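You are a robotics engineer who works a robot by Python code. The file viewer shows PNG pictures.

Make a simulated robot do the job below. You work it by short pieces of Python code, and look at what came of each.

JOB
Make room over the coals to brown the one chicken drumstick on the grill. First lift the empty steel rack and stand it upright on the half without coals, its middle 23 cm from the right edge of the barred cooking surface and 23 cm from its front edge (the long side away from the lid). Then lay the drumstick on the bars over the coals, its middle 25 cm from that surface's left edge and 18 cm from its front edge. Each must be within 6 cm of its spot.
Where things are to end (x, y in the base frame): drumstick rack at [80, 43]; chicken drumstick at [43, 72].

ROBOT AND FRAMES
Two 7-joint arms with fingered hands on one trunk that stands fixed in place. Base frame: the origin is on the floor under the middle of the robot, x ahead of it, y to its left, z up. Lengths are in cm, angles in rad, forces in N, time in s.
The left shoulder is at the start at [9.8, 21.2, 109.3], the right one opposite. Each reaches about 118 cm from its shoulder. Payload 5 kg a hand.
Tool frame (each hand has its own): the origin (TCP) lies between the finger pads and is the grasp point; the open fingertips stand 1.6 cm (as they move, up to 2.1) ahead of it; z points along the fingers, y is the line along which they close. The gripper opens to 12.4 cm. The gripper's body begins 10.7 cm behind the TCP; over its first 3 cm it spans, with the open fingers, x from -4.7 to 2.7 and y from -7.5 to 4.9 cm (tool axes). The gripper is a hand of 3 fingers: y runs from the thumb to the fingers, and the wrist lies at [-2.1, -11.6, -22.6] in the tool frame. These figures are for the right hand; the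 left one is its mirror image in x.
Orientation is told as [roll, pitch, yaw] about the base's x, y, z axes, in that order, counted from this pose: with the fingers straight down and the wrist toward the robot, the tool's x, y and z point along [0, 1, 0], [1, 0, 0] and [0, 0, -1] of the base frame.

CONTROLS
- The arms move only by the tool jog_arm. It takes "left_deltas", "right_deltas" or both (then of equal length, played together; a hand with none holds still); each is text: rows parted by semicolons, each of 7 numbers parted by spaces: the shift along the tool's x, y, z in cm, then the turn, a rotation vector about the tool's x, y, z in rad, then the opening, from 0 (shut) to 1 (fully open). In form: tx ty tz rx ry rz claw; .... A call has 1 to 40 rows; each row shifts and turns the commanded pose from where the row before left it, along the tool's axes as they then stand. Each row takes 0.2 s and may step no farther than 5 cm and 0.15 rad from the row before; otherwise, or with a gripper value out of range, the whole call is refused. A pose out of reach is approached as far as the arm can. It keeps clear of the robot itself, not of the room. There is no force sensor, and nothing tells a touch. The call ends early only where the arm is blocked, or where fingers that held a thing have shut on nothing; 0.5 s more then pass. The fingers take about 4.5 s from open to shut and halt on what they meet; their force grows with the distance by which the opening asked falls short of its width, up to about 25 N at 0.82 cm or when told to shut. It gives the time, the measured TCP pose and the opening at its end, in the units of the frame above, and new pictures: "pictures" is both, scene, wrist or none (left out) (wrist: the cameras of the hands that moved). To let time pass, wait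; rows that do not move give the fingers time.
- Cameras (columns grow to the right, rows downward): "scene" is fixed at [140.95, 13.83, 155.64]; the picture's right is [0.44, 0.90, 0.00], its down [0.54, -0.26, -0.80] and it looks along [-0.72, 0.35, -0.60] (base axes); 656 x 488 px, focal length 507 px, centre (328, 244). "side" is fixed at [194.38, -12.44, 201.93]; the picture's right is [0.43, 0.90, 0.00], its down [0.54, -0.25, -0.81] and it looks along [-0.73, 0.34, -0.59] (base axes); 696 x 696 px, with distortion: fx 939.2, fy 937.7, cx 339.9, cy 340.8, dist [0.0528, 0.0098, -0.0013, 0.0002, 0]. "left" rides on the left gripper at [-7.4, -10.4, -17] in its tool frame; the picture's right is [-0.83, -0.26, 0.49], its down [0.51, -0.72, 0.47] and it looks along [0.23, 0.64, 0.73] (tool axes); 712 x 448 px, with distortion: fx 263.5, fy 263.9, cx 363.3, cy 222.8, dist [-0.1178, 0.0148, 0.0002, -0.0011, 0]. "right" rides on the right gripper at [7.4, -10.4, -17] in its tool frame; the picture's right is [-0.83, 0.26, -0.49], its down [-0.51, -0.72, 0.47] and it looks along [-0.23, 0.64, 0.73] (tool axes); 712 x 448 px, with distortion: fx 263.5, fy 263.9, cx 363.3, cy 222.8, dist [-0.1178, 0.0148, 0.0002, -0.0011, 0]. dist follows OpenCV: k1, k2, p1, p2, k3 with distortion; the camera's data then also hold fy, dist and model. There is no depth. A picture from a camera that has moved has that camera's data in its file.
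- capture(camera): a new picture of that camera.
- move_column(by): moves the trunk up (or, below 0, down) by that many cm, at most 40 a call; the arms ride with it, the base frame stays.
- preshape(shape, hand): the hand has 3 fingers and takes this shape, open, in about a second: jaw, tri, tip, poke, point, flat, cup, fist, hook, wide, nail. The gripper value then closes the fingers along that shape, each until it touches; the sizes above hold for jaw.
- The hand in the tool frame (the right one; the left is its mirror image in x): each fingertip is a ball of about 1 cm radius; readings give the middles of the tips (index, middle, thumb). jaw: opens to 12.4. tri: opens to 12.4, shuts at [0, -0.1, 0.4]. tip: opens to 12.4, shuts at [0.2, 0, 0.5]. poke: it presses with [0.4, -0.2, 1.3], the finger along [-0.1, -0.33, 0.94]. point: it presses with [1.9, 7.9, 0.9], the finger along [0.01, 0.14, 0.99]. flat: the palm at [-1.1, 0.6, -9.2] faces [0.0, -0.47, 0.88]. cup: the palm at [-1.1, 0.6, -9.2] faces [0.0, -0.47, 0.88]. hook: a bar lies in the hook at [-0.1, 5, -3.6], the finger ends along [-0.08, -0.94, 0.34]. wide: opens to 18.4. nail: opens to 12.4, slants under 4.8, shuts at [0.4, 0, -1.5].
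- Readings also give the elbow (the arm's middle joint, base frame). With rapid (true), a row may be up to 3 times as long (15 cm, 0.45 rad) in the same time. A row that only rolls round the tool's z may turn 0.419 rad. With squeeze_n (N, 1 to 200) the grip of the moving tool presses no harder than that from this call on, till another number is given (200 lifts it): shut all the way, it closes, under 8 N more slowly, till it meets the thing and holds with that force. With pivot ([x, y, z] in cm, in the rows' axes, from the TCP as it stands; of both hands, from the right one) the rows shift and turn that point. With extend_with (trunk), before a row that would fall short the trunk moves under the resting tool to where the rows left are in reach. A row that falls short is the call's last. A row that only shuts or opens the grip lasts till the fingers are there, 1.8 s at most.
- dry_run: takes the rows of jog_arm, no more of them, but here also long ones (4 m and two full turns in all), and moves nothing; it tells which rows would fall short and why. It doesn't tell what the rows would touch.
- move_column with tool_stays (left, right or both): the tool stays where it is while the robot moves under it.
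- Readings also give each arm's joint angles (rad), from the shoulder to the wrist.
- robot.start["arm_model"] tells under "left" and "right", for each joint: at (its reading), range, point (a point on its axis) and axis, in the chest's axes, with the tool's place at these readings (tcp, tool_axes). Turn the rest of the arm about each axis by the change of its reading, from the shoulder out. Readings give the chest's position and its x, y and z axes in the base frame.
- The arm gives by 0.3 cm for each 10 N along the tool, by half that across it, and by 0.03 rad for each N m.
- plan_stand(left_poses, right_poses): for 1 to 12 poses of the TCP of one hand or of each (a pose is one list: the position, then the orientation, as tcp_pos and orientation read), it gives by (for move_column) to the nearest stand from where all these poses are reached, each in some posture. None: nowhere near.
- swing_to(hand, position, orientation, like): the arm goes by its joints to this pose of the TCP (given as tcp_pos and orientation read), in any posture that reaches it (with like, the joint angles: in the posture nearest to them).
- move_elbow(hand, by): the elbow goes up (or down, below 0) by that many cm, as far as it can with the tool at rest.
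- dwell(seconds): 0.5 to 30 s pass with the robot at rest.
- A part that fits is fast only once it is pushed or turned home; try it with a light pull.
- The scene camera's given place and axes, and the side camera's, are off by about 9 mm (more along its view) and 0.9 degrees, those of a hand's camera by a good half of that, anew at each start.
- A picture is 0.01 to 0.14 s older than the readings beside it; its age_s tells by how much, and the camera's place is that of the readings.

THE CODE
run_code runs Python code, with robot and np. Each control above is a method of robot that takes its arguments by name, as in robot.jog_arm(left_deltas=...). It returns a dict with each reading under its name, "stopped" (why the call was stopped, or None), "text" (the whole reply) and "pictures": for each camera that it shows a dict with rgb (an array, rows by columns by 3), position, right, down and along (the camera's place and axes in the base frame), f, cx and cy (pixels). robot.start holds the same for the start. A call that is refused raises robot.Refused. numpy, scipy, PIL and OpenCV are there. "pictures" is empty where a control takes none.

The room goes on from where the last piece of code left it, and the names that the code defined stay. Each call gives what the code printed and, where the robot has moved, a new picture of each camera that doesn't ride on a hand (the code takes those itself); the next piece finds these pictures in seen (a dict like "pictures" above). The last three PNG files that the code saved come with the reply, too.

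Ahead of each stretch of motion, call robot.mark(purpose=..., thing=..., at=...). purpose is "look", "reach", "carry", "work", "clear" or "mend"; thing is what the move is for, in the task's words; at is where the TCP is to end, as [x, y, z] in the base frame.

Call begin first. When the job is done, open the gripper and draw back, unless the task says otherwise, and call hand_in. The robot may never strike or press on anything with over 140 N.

Request:
begin()

```text
The code runs in /workdir/runs/start0.
t: 0.0
left_tcp_pos: [41.6, 55.46, 117.4]
left_orientation: [0.001, 0.001, 0.002]
left_grip_width: 12.38
left_shape: jaw
left_fingertips: [[-0.85, 7.14, 0.35], [1.55, 7.07, 0.49], [0.01, -7.2, 0.18]]
left_joint angles: [0.365, 1.356, 1.299, 2.11, 1.655, -1.965, 0.36]
left_elbow: [9.01, 68.47, 102.38]
right_tcp_pos: [85.98, 3.4, 120.09]
right_orientation: [-0.001, -0.001, 0.001]
right_grip_width: 12.37
right_shape: jaw
right_fingertips: [[0.97, 7.13, 0.42], [-1.54, 7.18, 0.49], [-0.08, -7.13, 0.27]]
right_joint angles: [2.545, 0.337, -1.367, 1.358, -1.866, 1.609, -2.154]
right_elbow: [53.15, -33.53, 125.62]
trunk travel left (down, up): [-28.2, 28.2]
chest position: [8.17, -0.04, 110.4]
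chest axes: [[0.8107, 0.0, -0.5855], [0.0, 1.0, 0.0], [0.5855, 0.0, 0.8107]]
at 0 s; pictures: scene, side
```

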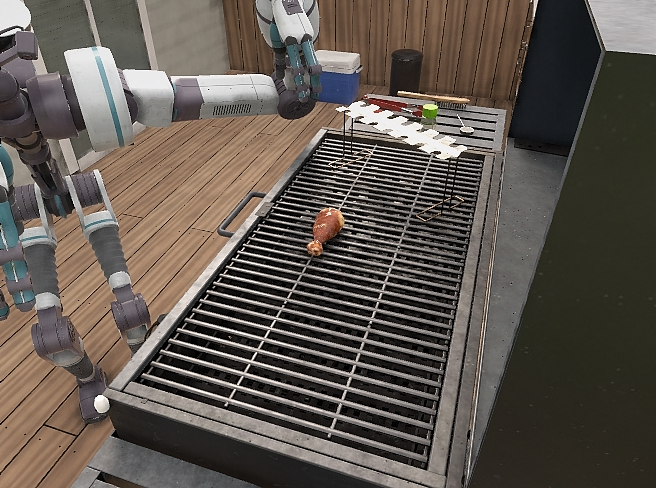

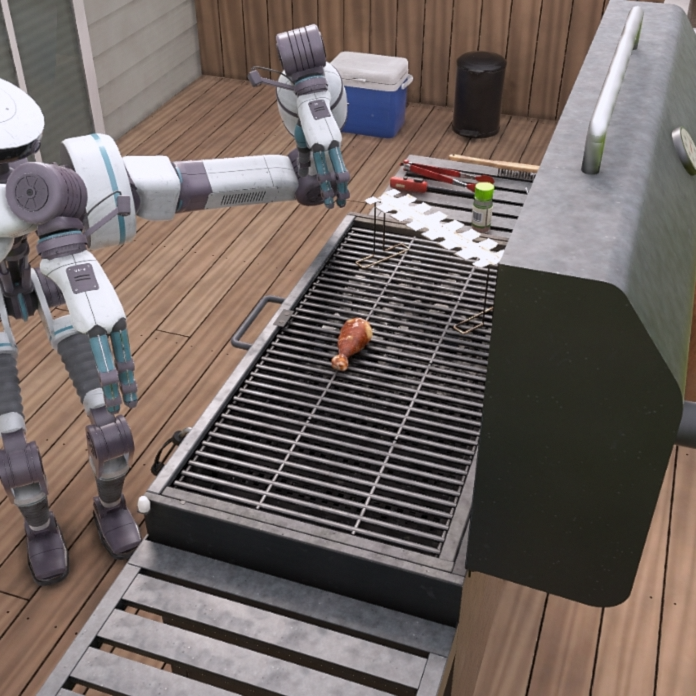

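```python
from PIL import Image
import cv2, json
print(robot.start.keys())
P={}
for c in ['scene','side','left','right']:
    r=robot.capture(camera=c)
    P[c]=r['pictures'][c]
    print(c,{k:v for k,v in P[c].items() if k!='rgb'})
    Image.fromarray(P[c]['rgb']).save(f'{c}0.png')
print(robot.start['arm_model'])
def crop(p,box,s,name):
    im=Image.fromarray(p['rgb']).crop(box); im=im.resize((im.width*s,im.height*s),Image.LANCZOS); im.save(name)
crop(P['scene'],(290,70,520,280),5,'a.png')
Image.fromarray(P['left']['rgb']).resize((1424,896),Image.LANCZOS).save('b.png')
Image.fromarray(P['right']['rgb']).resize((1424,896),Image.LANCZOS).save('c.png')
```

```text
dict_keys(['stopped', 'text', 't', 'left_tcp_pos', 'left_orientation', 'left_grip_width', 'left_shape', 'left_fingertips', 'left_joint angles', 'left_elbow', 'right_tcp_pos', 'right_orientation', 'right_grip_width', 'right_shape', 'right_fingertips', 'right_joint angles', 'right_elbow', 'trunk travel left (down, up)', 'chest position', 'chest axes', 'pictures', 'arm_model'])
scene {'position': array([140.95,  13.83, 155.64]), 'right': array([0.4356, 0.9002, 0.    ]), 'down': array([ 0.5436, -0.263 , -0.7971]), 'along': array([-0.7175,  0.3472, -0.6039]), 'f': 507.3, 'cx': 328.0, 'cy': 244.0, 'age_s': 0.044}
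side {'position': array([194.38, -12.44, 201.93]), 'right': array([0.4256, 0.9049, 0.    ]), 'down': array([ 0.5368, -0.2525, -0.8051]), 'along': array([-0.7285,  0.3427, -0.5932]), 'f': 939.2, 'cx': 339.9, 'cy': 340.8, 'fy': 937.7, 'dist': array([ 0.0528,  0.0098, -0.0013,  0.0002,  0.    ]), 'model': 'radial', 'age_s': 0.03}
left {'position': array([ 31.13,  48.19, 134.42]), 'right': array([-0.2643, -0.8286, -0.4935]), 'down': array([-0.7211,  0.5095, -0.4694]), 'along': array([ 0.6404,  0.2319, -0.7323]), 'f': 263.5, 'cx': 363.3, 'cy': 222.8, 'fy': 263.9, 'dist': array([-0.1178,  0.0148,  0.0002, -0.0011,  0.    ]), 'model': 'radial', 'age_s': 0.041}
right {'position': array([ 75.63,  10.57, 137.23]), 'right': array([ 0.2629, -0.8297,  0.4924]), 'down': array([-0.7214, -0.5079, -0.4707]), 'along': array([ 0.6407, -0.2315, -0.7321]), 'f': 263.5, 'cx': 363.3, 'cy': 222.8, 'fy': 263.9, 'dist': array([-0.1178,  0.0148,  0.0002, -0.0011,  0.    ]), 'model': 'radial', 'age_s': 0.046}
{'left': {'at': [0.3653, 1.3556, 1.298, 2.1101, 1.65387, -1.96437, 0.35989], 'range': [[-1.15192, 2.96706], [-0.40143, 2.56563], [-2.56563, 2.56563], [0.03491, 2.51327], [-2.86234, 2.86234], [-2.00713, 2.00713], [-3.00197, 3.00197]], 'point': [[2.0, 12.79, 0.0], [2.0, 21.17, 0.0], [3.09, 35.19, -2.86], [5.34, 68.65, -6.04], [3.85, 67.44, 8.41], [0.5, 57.67, 36.61], [5.75, 57.67, 34.99]], 'axis': [[0.0, -1.0, 0.0], [0.934, 0.0, 0.3573], [-0.0763, -0.9769, 0.1994], [0.9935, -0.0575, 0.0981], [0.1116, 0.3254, -0.939], [-0.1045, -0.9358, -0.3367], [-0.9555, 0.0006, 0.2951]], 'slides': [False, False, False, False, False, False, False], 'tcp': [23.08, 55.52, 25.11], 'tool_axes': [[0.0007, 1.0, 0.0002], [0.8107, -0.0007, 0.5855], [0.5855, -0.0002, -0.8107]]}, 'right': {'at': [2.54469, 0.33702, -1.36747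, 1.35856, -1.86628, 1.60867, -2.15426], 'range': [[-1.15192, 2.96706], [-0.40143, 2.56563], [-2.56563, 2.56563], [0.03491, 2.51327], [-2.86234, 2.86234], [-2.00713, 2.00713], [-3.00197, 3.00197]], 'point': [[2.0, -12.8, 0.0], [2.0, -21.17, 0.0], [9.61, -25.92, 11.2], [27.43, -33.67, 38.71], [31.07, -23.75, 48.75], [34.86, 1.3, 64.88], [40.12, 1.3, 63.26]], 'axis': [[0.0, -1.0, 0.0], [0.8271, 0.0, -0.5621], [0.5305, -0.3306, 0.7806], [-0.8476, -0.1906, 0.4953], [0.1263, 0.8339, 0.5372], [-0.2463, 0.5509, -0.7974], [0.9555, 0.0, -0.2951]], 'slides': [False, False, False, False, False, False, False], 'tcp': [57.45, 3.43, 53.38], 'tool_axes': [[0.0, 1.0, 0.0], [0.8107, 0.0, 0.5854], [0.5854, 0.0, -0.8107]]}}
at 0 s; pictures: a.png, b.png, c.png
```

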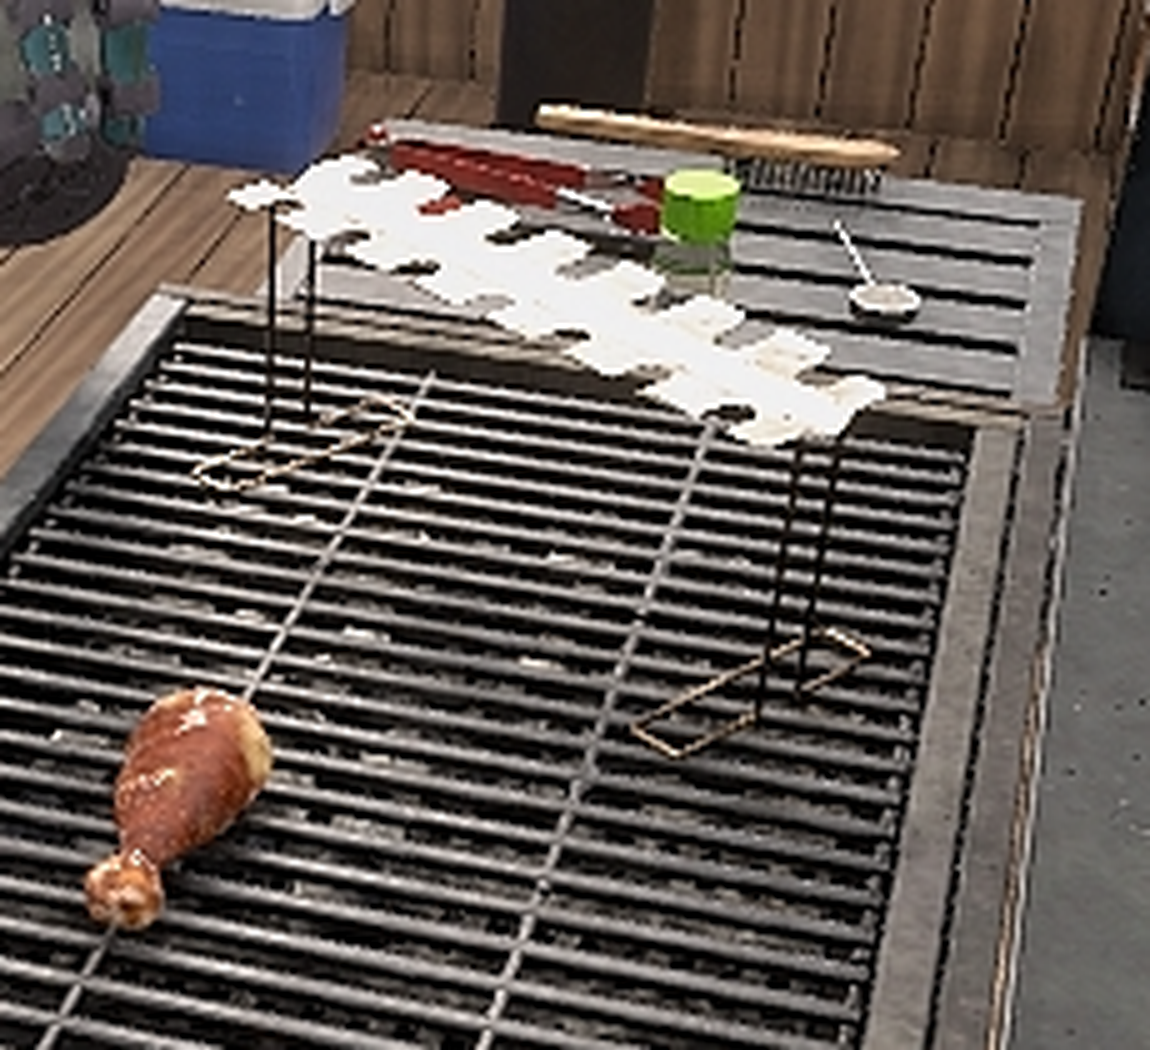

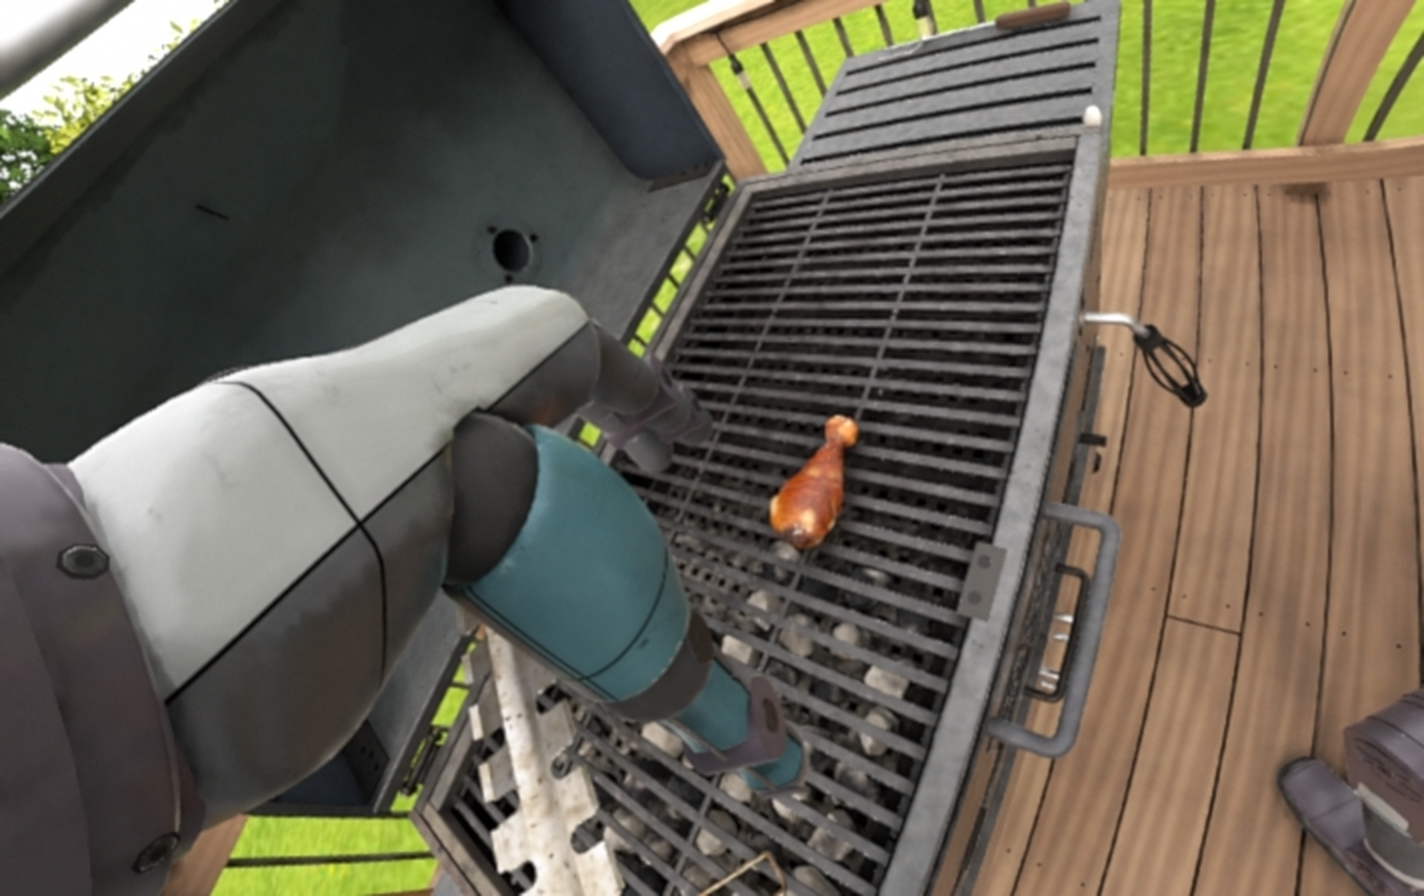

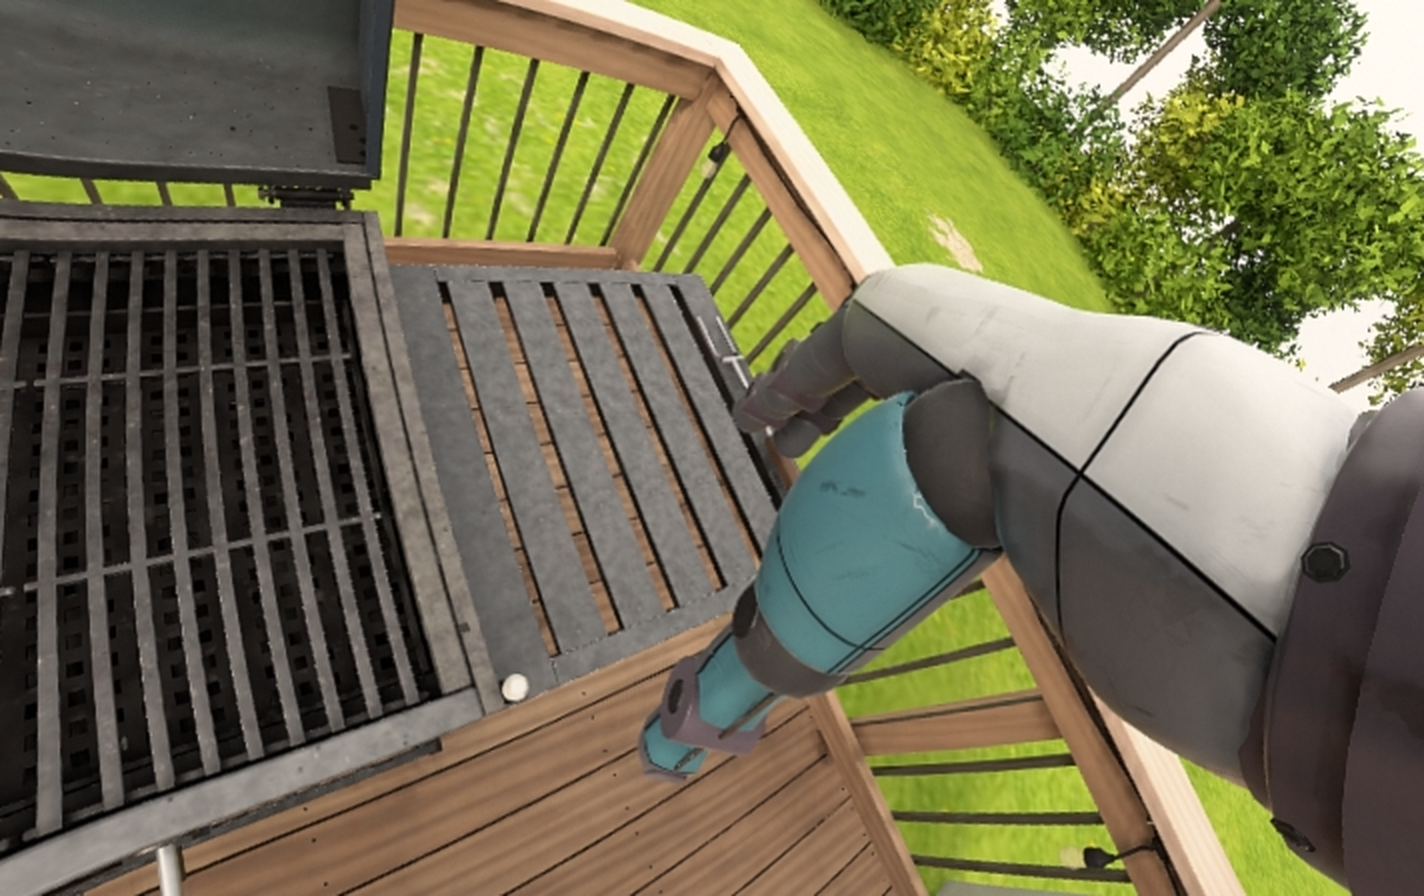

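```python
from PIL import ImageDraw
def gcrop(p,box,s,name,step=10,pts=None):
    im=Image.fromarray(p['rgb']).crop(box); im=im.resize((im.width*s,im.height*s),Image.BICUBIC)
    d=ImageDraw.Draw(im)
    for u in range((box[0]//step+1)*step,box[2],step):
        x=(u-box[0]+0.5)*s; d.line([(x,0),(x,8)],fill=(255,255,0)); d.text((x+2,8),str(u),fill=(255,255,0))
    for v in range((box[1]//step+1)*step,box[3],step):
        y=(v-box[1]+0.5)*s; d.line([(0,y),(8,y)],fill=(255,255,0)); d.text((10,y-5),str(v),fill=(255,255,0))
    if pts is not None:
        for i,q in enumerate(pts):
            x=(q[0]-box[0]+.5)*s;y=(q[1]-box[1]+.5)*s
            d.ellipse([x-3,y-3,x+3,y+3],outline=(0,255,255)); d.text((x+4,y+2),str(i),fill=(0,255,255))
    im.save(name)
def Kd(p):
    return np.array([[p['f'],0,p['cx']],[0,p.get('fy',p['f']),p['cy']],[0,0,1.]]), np.array(p.get('dist',np.zeros(5)),float)
def ray(p,uv):
    K,d=Kd(p)
    n=cv2.undistortPointsIter(np.array([[uv]],float),K,d,None,None,(cv2.TERM_CRITERIA_COUNT|cv2.TERM_CRITERIA_EPS,100,1e-9))[0,0]
    v=n[0]*np.array(p['right'])+n[1]*np.array(p['down'])+np.array(p['along'])
    return np.array(p['position'],float), v/np.linalg.norm(v)
def proj(p,X):
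    X=np.atleast_2d(np.array(X,float)); K,d=Kd(p)
    R=np.array([p['right'],p['down'],p['along']]); c=(X-p['position'])@R.T
    return cv2.projectPoints(c,np.zeros(3),np.zeros(3),K,d)[0][:,0]
def onz(p,uv,z):
    o,v=ray(p,uv); return o+v*(z-o[2])/v[2]
def tri(obs):
    A=np.zeros((3,3));b=np.zeros(3)
    for p,uv in obs:
        o,v=ray(p,uv);M=np.eye(3)-np.outer(v,v);A+=M;b+=M@o
    X=np.linalg.solve(A,b)
    return X.round(2),[ (proj(p,X)[0]-uv).round(1) for p,uv in obs]
gcrop(P['side'],(320,170,520,390),5,'a.png')
gcrop(P['left'],(200,280,460,448),5,'b.png')
gcrop(P['left'],(340,40,580,300),4,'c.png')
```

```text
at 0 s; pictures: a.png, b.png, c.png
```

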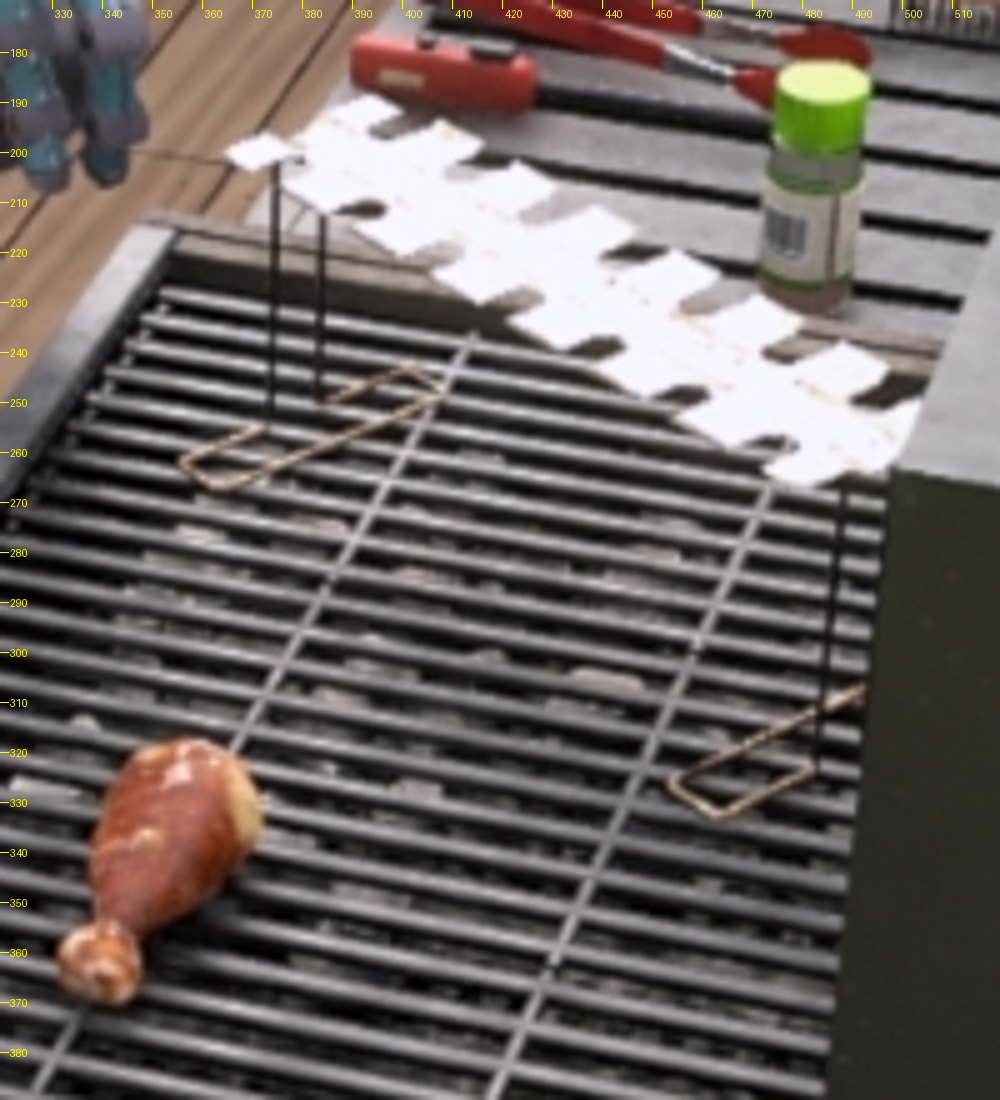

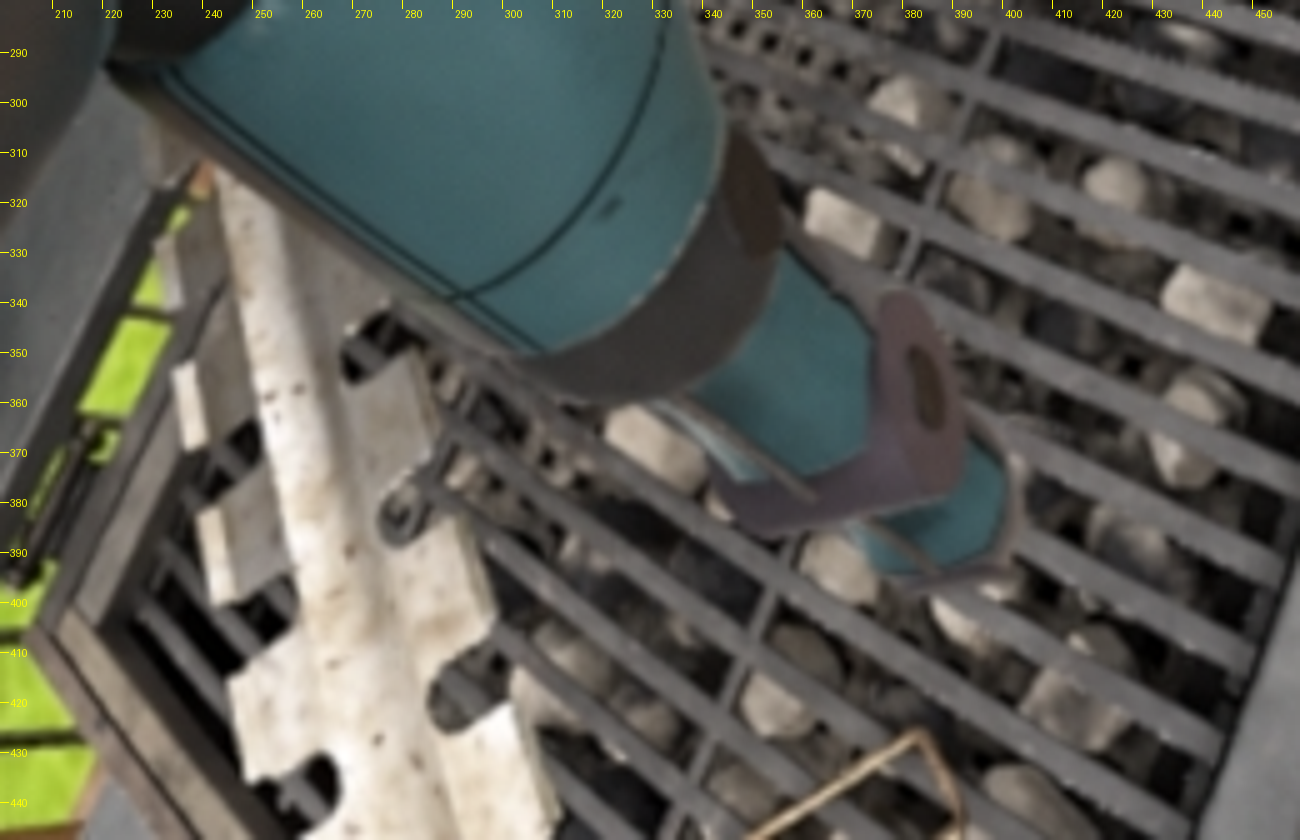

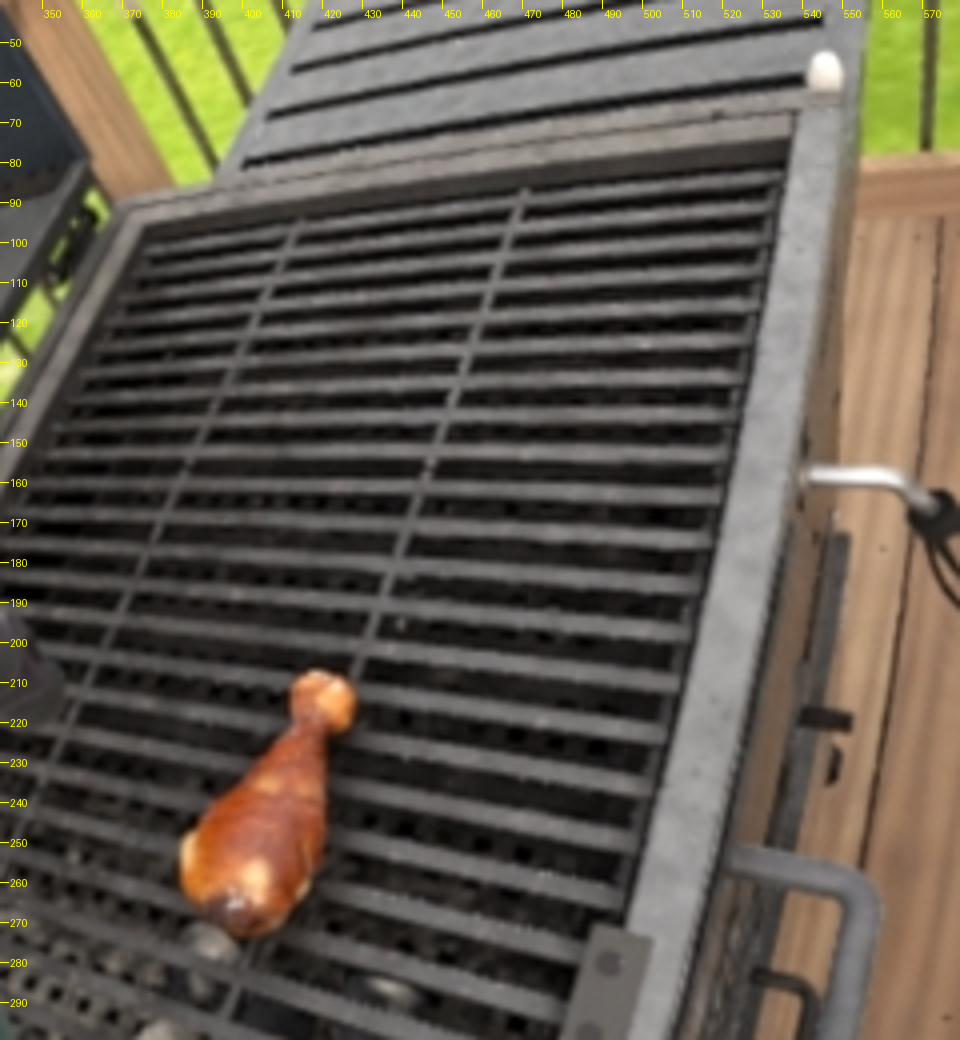

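```python
gcrop(P['scene'],(295,90,485,265),6,'a.png')
gcrop(P['scene'],(80,330,480,488),3,'b.png',step=20)
gcrop(P['side'],(120,420,500,620),3,'c.png',step=20)
```

```text
at 0 s; pictures: a.png, b.png, c.png
```

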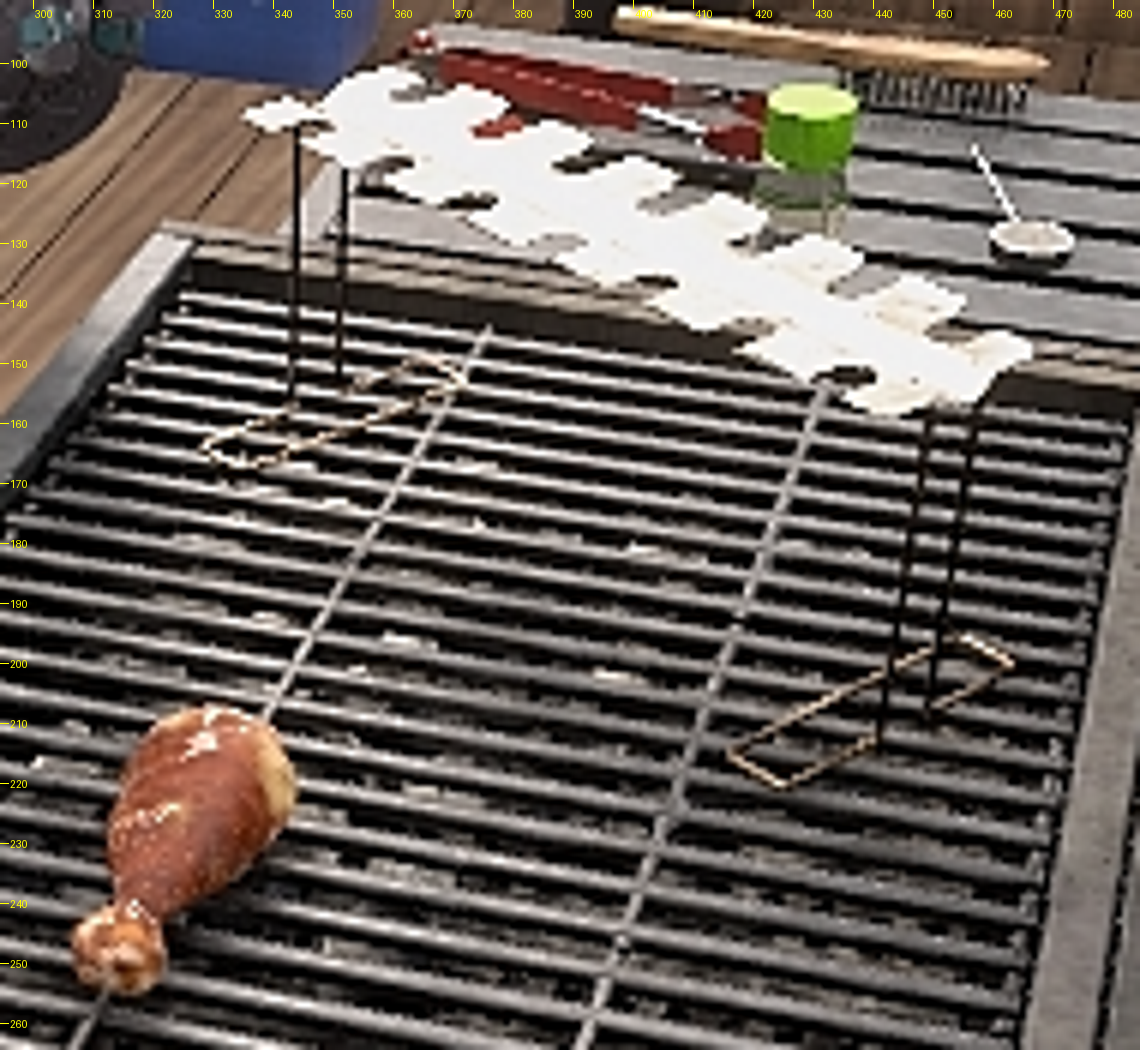

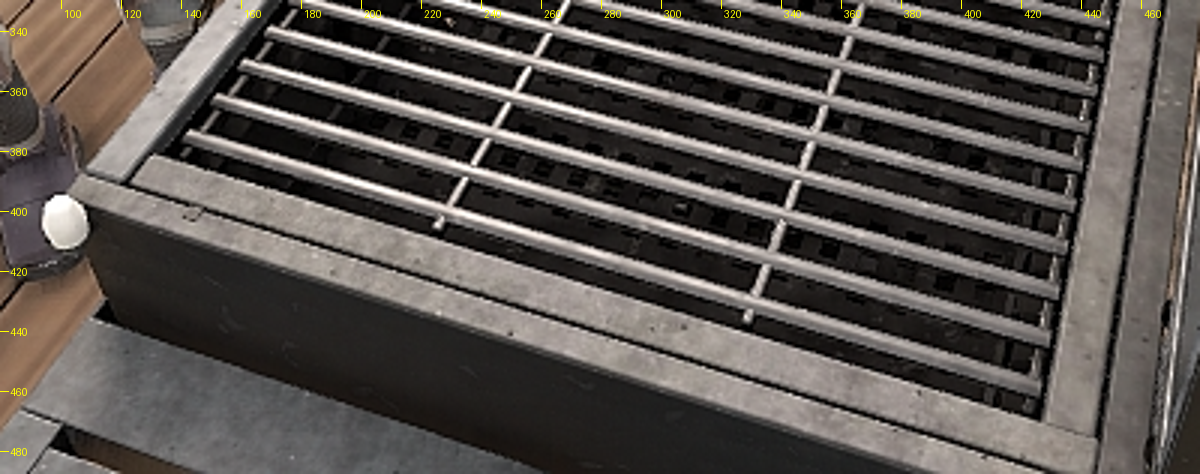

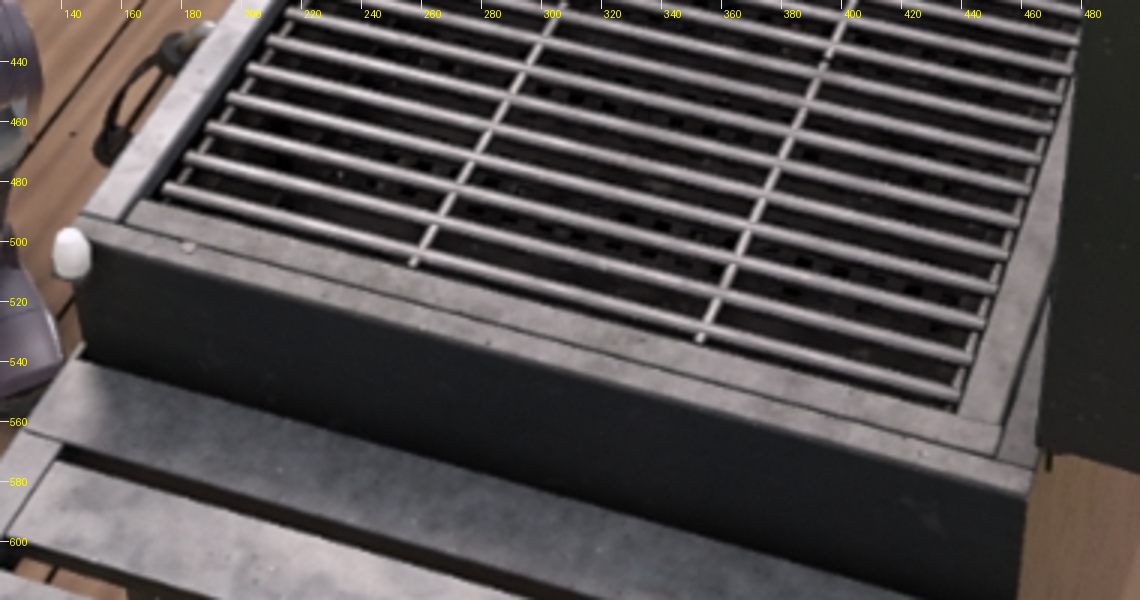

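```python
S,D,L,Rr=P['scene'],P['side'],P['left'],P['right']
def cv(x,y,box,s): return (box[0]+x/s-.5, box[1]+y/s-.5)
sa=lambda x,y:cv(x,y,(295,90),6); sb=lambda x,y:cv(x,y,(80,330),3)
da=lambda x,y:cv(x,y,(320,170),5); dc=lambda x,y:cv(x,y,(120,420),3)
lb=lambda x,y:cv(x,y,(200,280),5); lc=lambda x,y:cv(x,y,(340,40),4)
r2=lambda x,y:cv(x,y,(0,0),2)
F={
'egg':[('scene',sb(66,221)),('side',dc(71,252)),('left',lc(825,71)),('right',r2(515,688))],
'xb1':[('scene',sb(438,228)),('side',dc(413,264)),('left',lc(526,190)),('right',r2(379,516))],
'xb2':[('scene',sb(748,321)),('side',dc(700,340)),('left',lc(299,221)),('right',r2(350,356))],
'knob':[('scene',sa(119,948)),('side',da(99,963)),('left',lc(323,703))],
'footA1':[('scene',sa(200,447)),('side',da(180,462)),('left',lb(918,733))],
'footA2':[('scene',sa(238,467)),('side',da(218,490))],
'footA3':[('scene',sa(467,381)),('side',da(446,391))],
'footA4':[('scene',sa(424,357)),('side',da(408,366))],
'footB1':[('scene',sa(728,754)),('side',da(668,786))],
'footB2':[('scene',sa(782,787)),('side',da(718,818))],
'xb1L':[('scene',sa(489,328)),('side',da(474,334))],
'cornerFL':[('scene',sa(163,224)),('side',da(143,214))],
'cap':[('scene',sa(812,101)),('side',da(822,81))],
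'tab':[('scene',sa(278,113)),('side',da(260,151))],
}
for k,o in F.items(): print(k,tri([(P[c],uv) for c,uv in o]))
gcrop(P['right'],(0,90,280,448),3,'a.png',step=20)
```

```text
egg (array([83.73,  4.43, 90.09]), [array([ 7.6, -4.3]), array([ 0.4, -0.2]), array([1.4, 1.3]), array([ 8. , -0.9])])
xb1 (array([91.25, 21.32, 88.78]), [array([ 6.3, -4.7]), array([ 1.1, -0.6]), array([1.7, 0.6]), array([7.2, 0.8])])
xb2 (array([102.97,  33.22,  88.9 ]), [array([ 5.4, -5. ]), array([ 2.3, -0.8]), array([2.2, 0.2]), array([5. , 1.3])])
knob (array([63.13, 49.24, 90.1 ]), [array([ 4.1, -0.6]), array([ 0.4, -0.8]), array([ 4.7, -1. ])])
footA1 (array([31.54, 68.25, 90.74]), [array([ 5.1, -1.9]), array([ 0.9, -1.9]), array([11.9, -1.9])])
footA2 (array([37.1 , 66.52, 92.32]), [array([ 2.3, -0.1]), array([-2.7,  0.1])])
footA3 (array([26.47, 84.09, 87.42]), [array([1.6, 0.6]), array([-1.9, -0.7])])
footA4 (array([25.08, 82.59, 88.42]), [array([2.1, 0.5]), array([-2.5, -0.7])])
footB1 (array([55.54, 79.71, 84.47]), [array([0.4, 0.8]), array([-0.4, -0.9])])
footB2 (array([57.74, 80.97, 83.8 ]), [array([0.3, 0.7]), array([-0.2, -0.8])])
xb1L (array([23.43, 87.13, 88.22]), [array([1.9, 0.7]), array([-2.3, -0.8])])
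cornerFL (array([13.57, 74.09, 92.58]), [array([ 2.1, -0.3]), array([-2.6,  0.4])])
cap (array([ 14.08, 112.26,  91.98]), [array([1.5, 0.9]), array([-1.9, -1.2])])
tab (array([ 31.45,  71.12, 105.29]), [array([2.4, 0. ]), array([-2.8, -0.1])])
at 0 s; pictures: a.png
```

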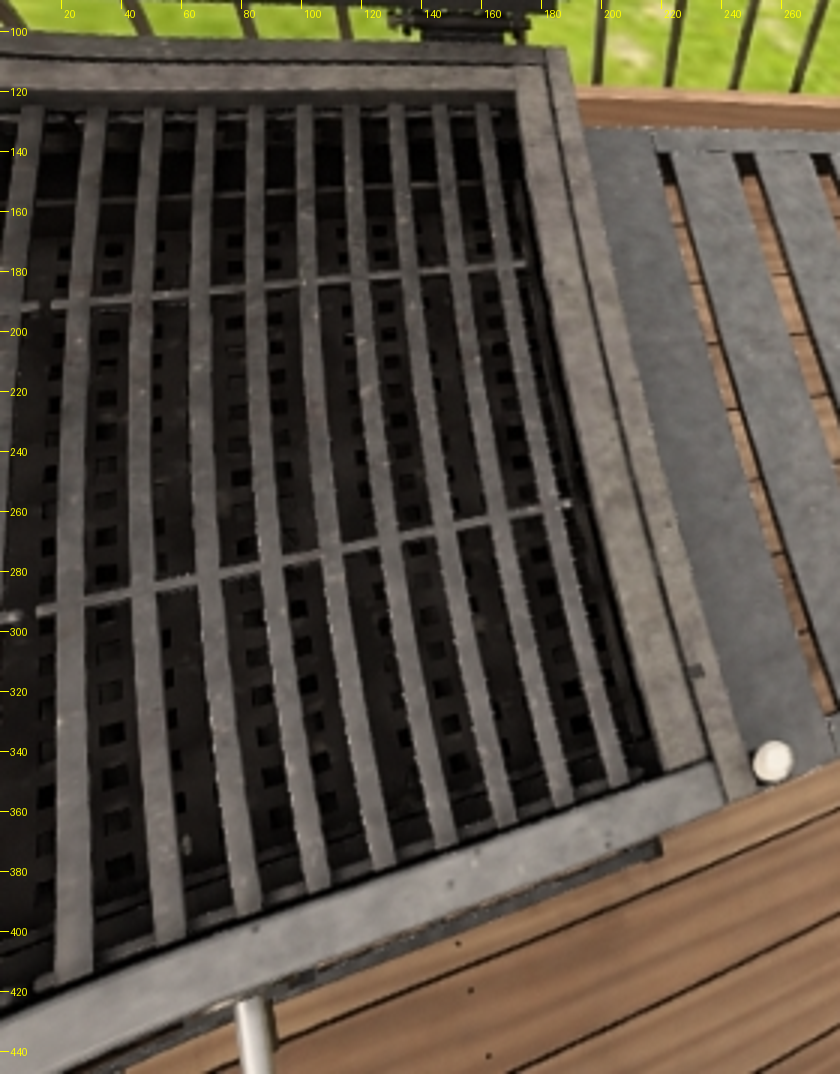

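```python
from scipy.spatial.transform import Rotation as Rot
R0=np.array([[0,1,0],[1,0,0],[0,0,-1.]]).T
def Rof(o): return Rot.from_euler('xyz',o).as_matrix()@R0
def oof(R): return Rot.from_matrix(R@R0.T).as_euler('xyz')
st=robot.start
def tips(r,h): return np.array(r[h+'_tcp_pos'])+np.array(r[h+'_fingertips'])@Rof(r[h+'_orientation']).T
TL,TR=tips(st,'left'),tips(st,'right'); print(TL,TR)
def multi(items,name):
    ims=[]
    for p,box,s,pts in items:
        gcrop(p,box,s,'/tmp/t.png',pts=pts); ims.append(Image.open('/tmp/t.png').copy())
    W=sum(i.width for i in ims);H=max(i.height for i in ims)
    o=Image.new('RGB',(W,H));x=0
    for i in ims:o.paste(i,(x,0));x+=i.width
    o.save(name)
print(proj(D,TL),proj(D,TR),proj(S,TL),proj(S,TR),proj(L,TL),proj(Rr,TR))
multi([(D,(290,130,370,230),8,proj(D,TL)),(D,(80,330,160,430),8,proj(D,TR))],'a.png')
multi([(S,(260,30,340,130),8,proj(S,TL)),(S,(0,230,80,330),8,proj(S,TR))],'b.png')
multi([(L,(280,160,430,420),4,proj(L,TL)),(Rr,(300,160,450,420),4,proj(Rr,TR))],'c.png')
```

```text
[[ 48.7413306   54.62463141 117.04201035]
 [ 48.6663929   57.02462513 116.90448049]
 [ 34.39981765  55.45577963 117.22721018]] [[ 93.10944426   4.37670945 119.67616042]
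 [ 93.16202177   1.86669202 119.60872049]
 [ 78.85035732   3.31260035 119.81295027]]
[[333.1046608  200.66208186]
 [344.29943807 198.61179519]
 [306.97536018 168.53425843]] [[135.34199598 396.51179645]
 [117.24800559 402.1877121 ]
 [101.9751583  341.5291686 ]] [[311.1470884   96.71847391]
 [321.62286329  95.35731102]
 [288.2440625   73.93880573]] [[ 45.81103454 293.48648806]
 [ 19.22371937 301.57293163]
 [ 31.78112322 224.2602636 ]] [[348.73047069 209.72591657]
 [329.92600415 223.58336495]
 [387.96908594 368.77128594]] [[374.5668015  210.36533322]
 [395.01233189 223.47709945]
 [336.96644706 369.88401254]]
at 0 s; pictures: b.png, t.png, c.png
```

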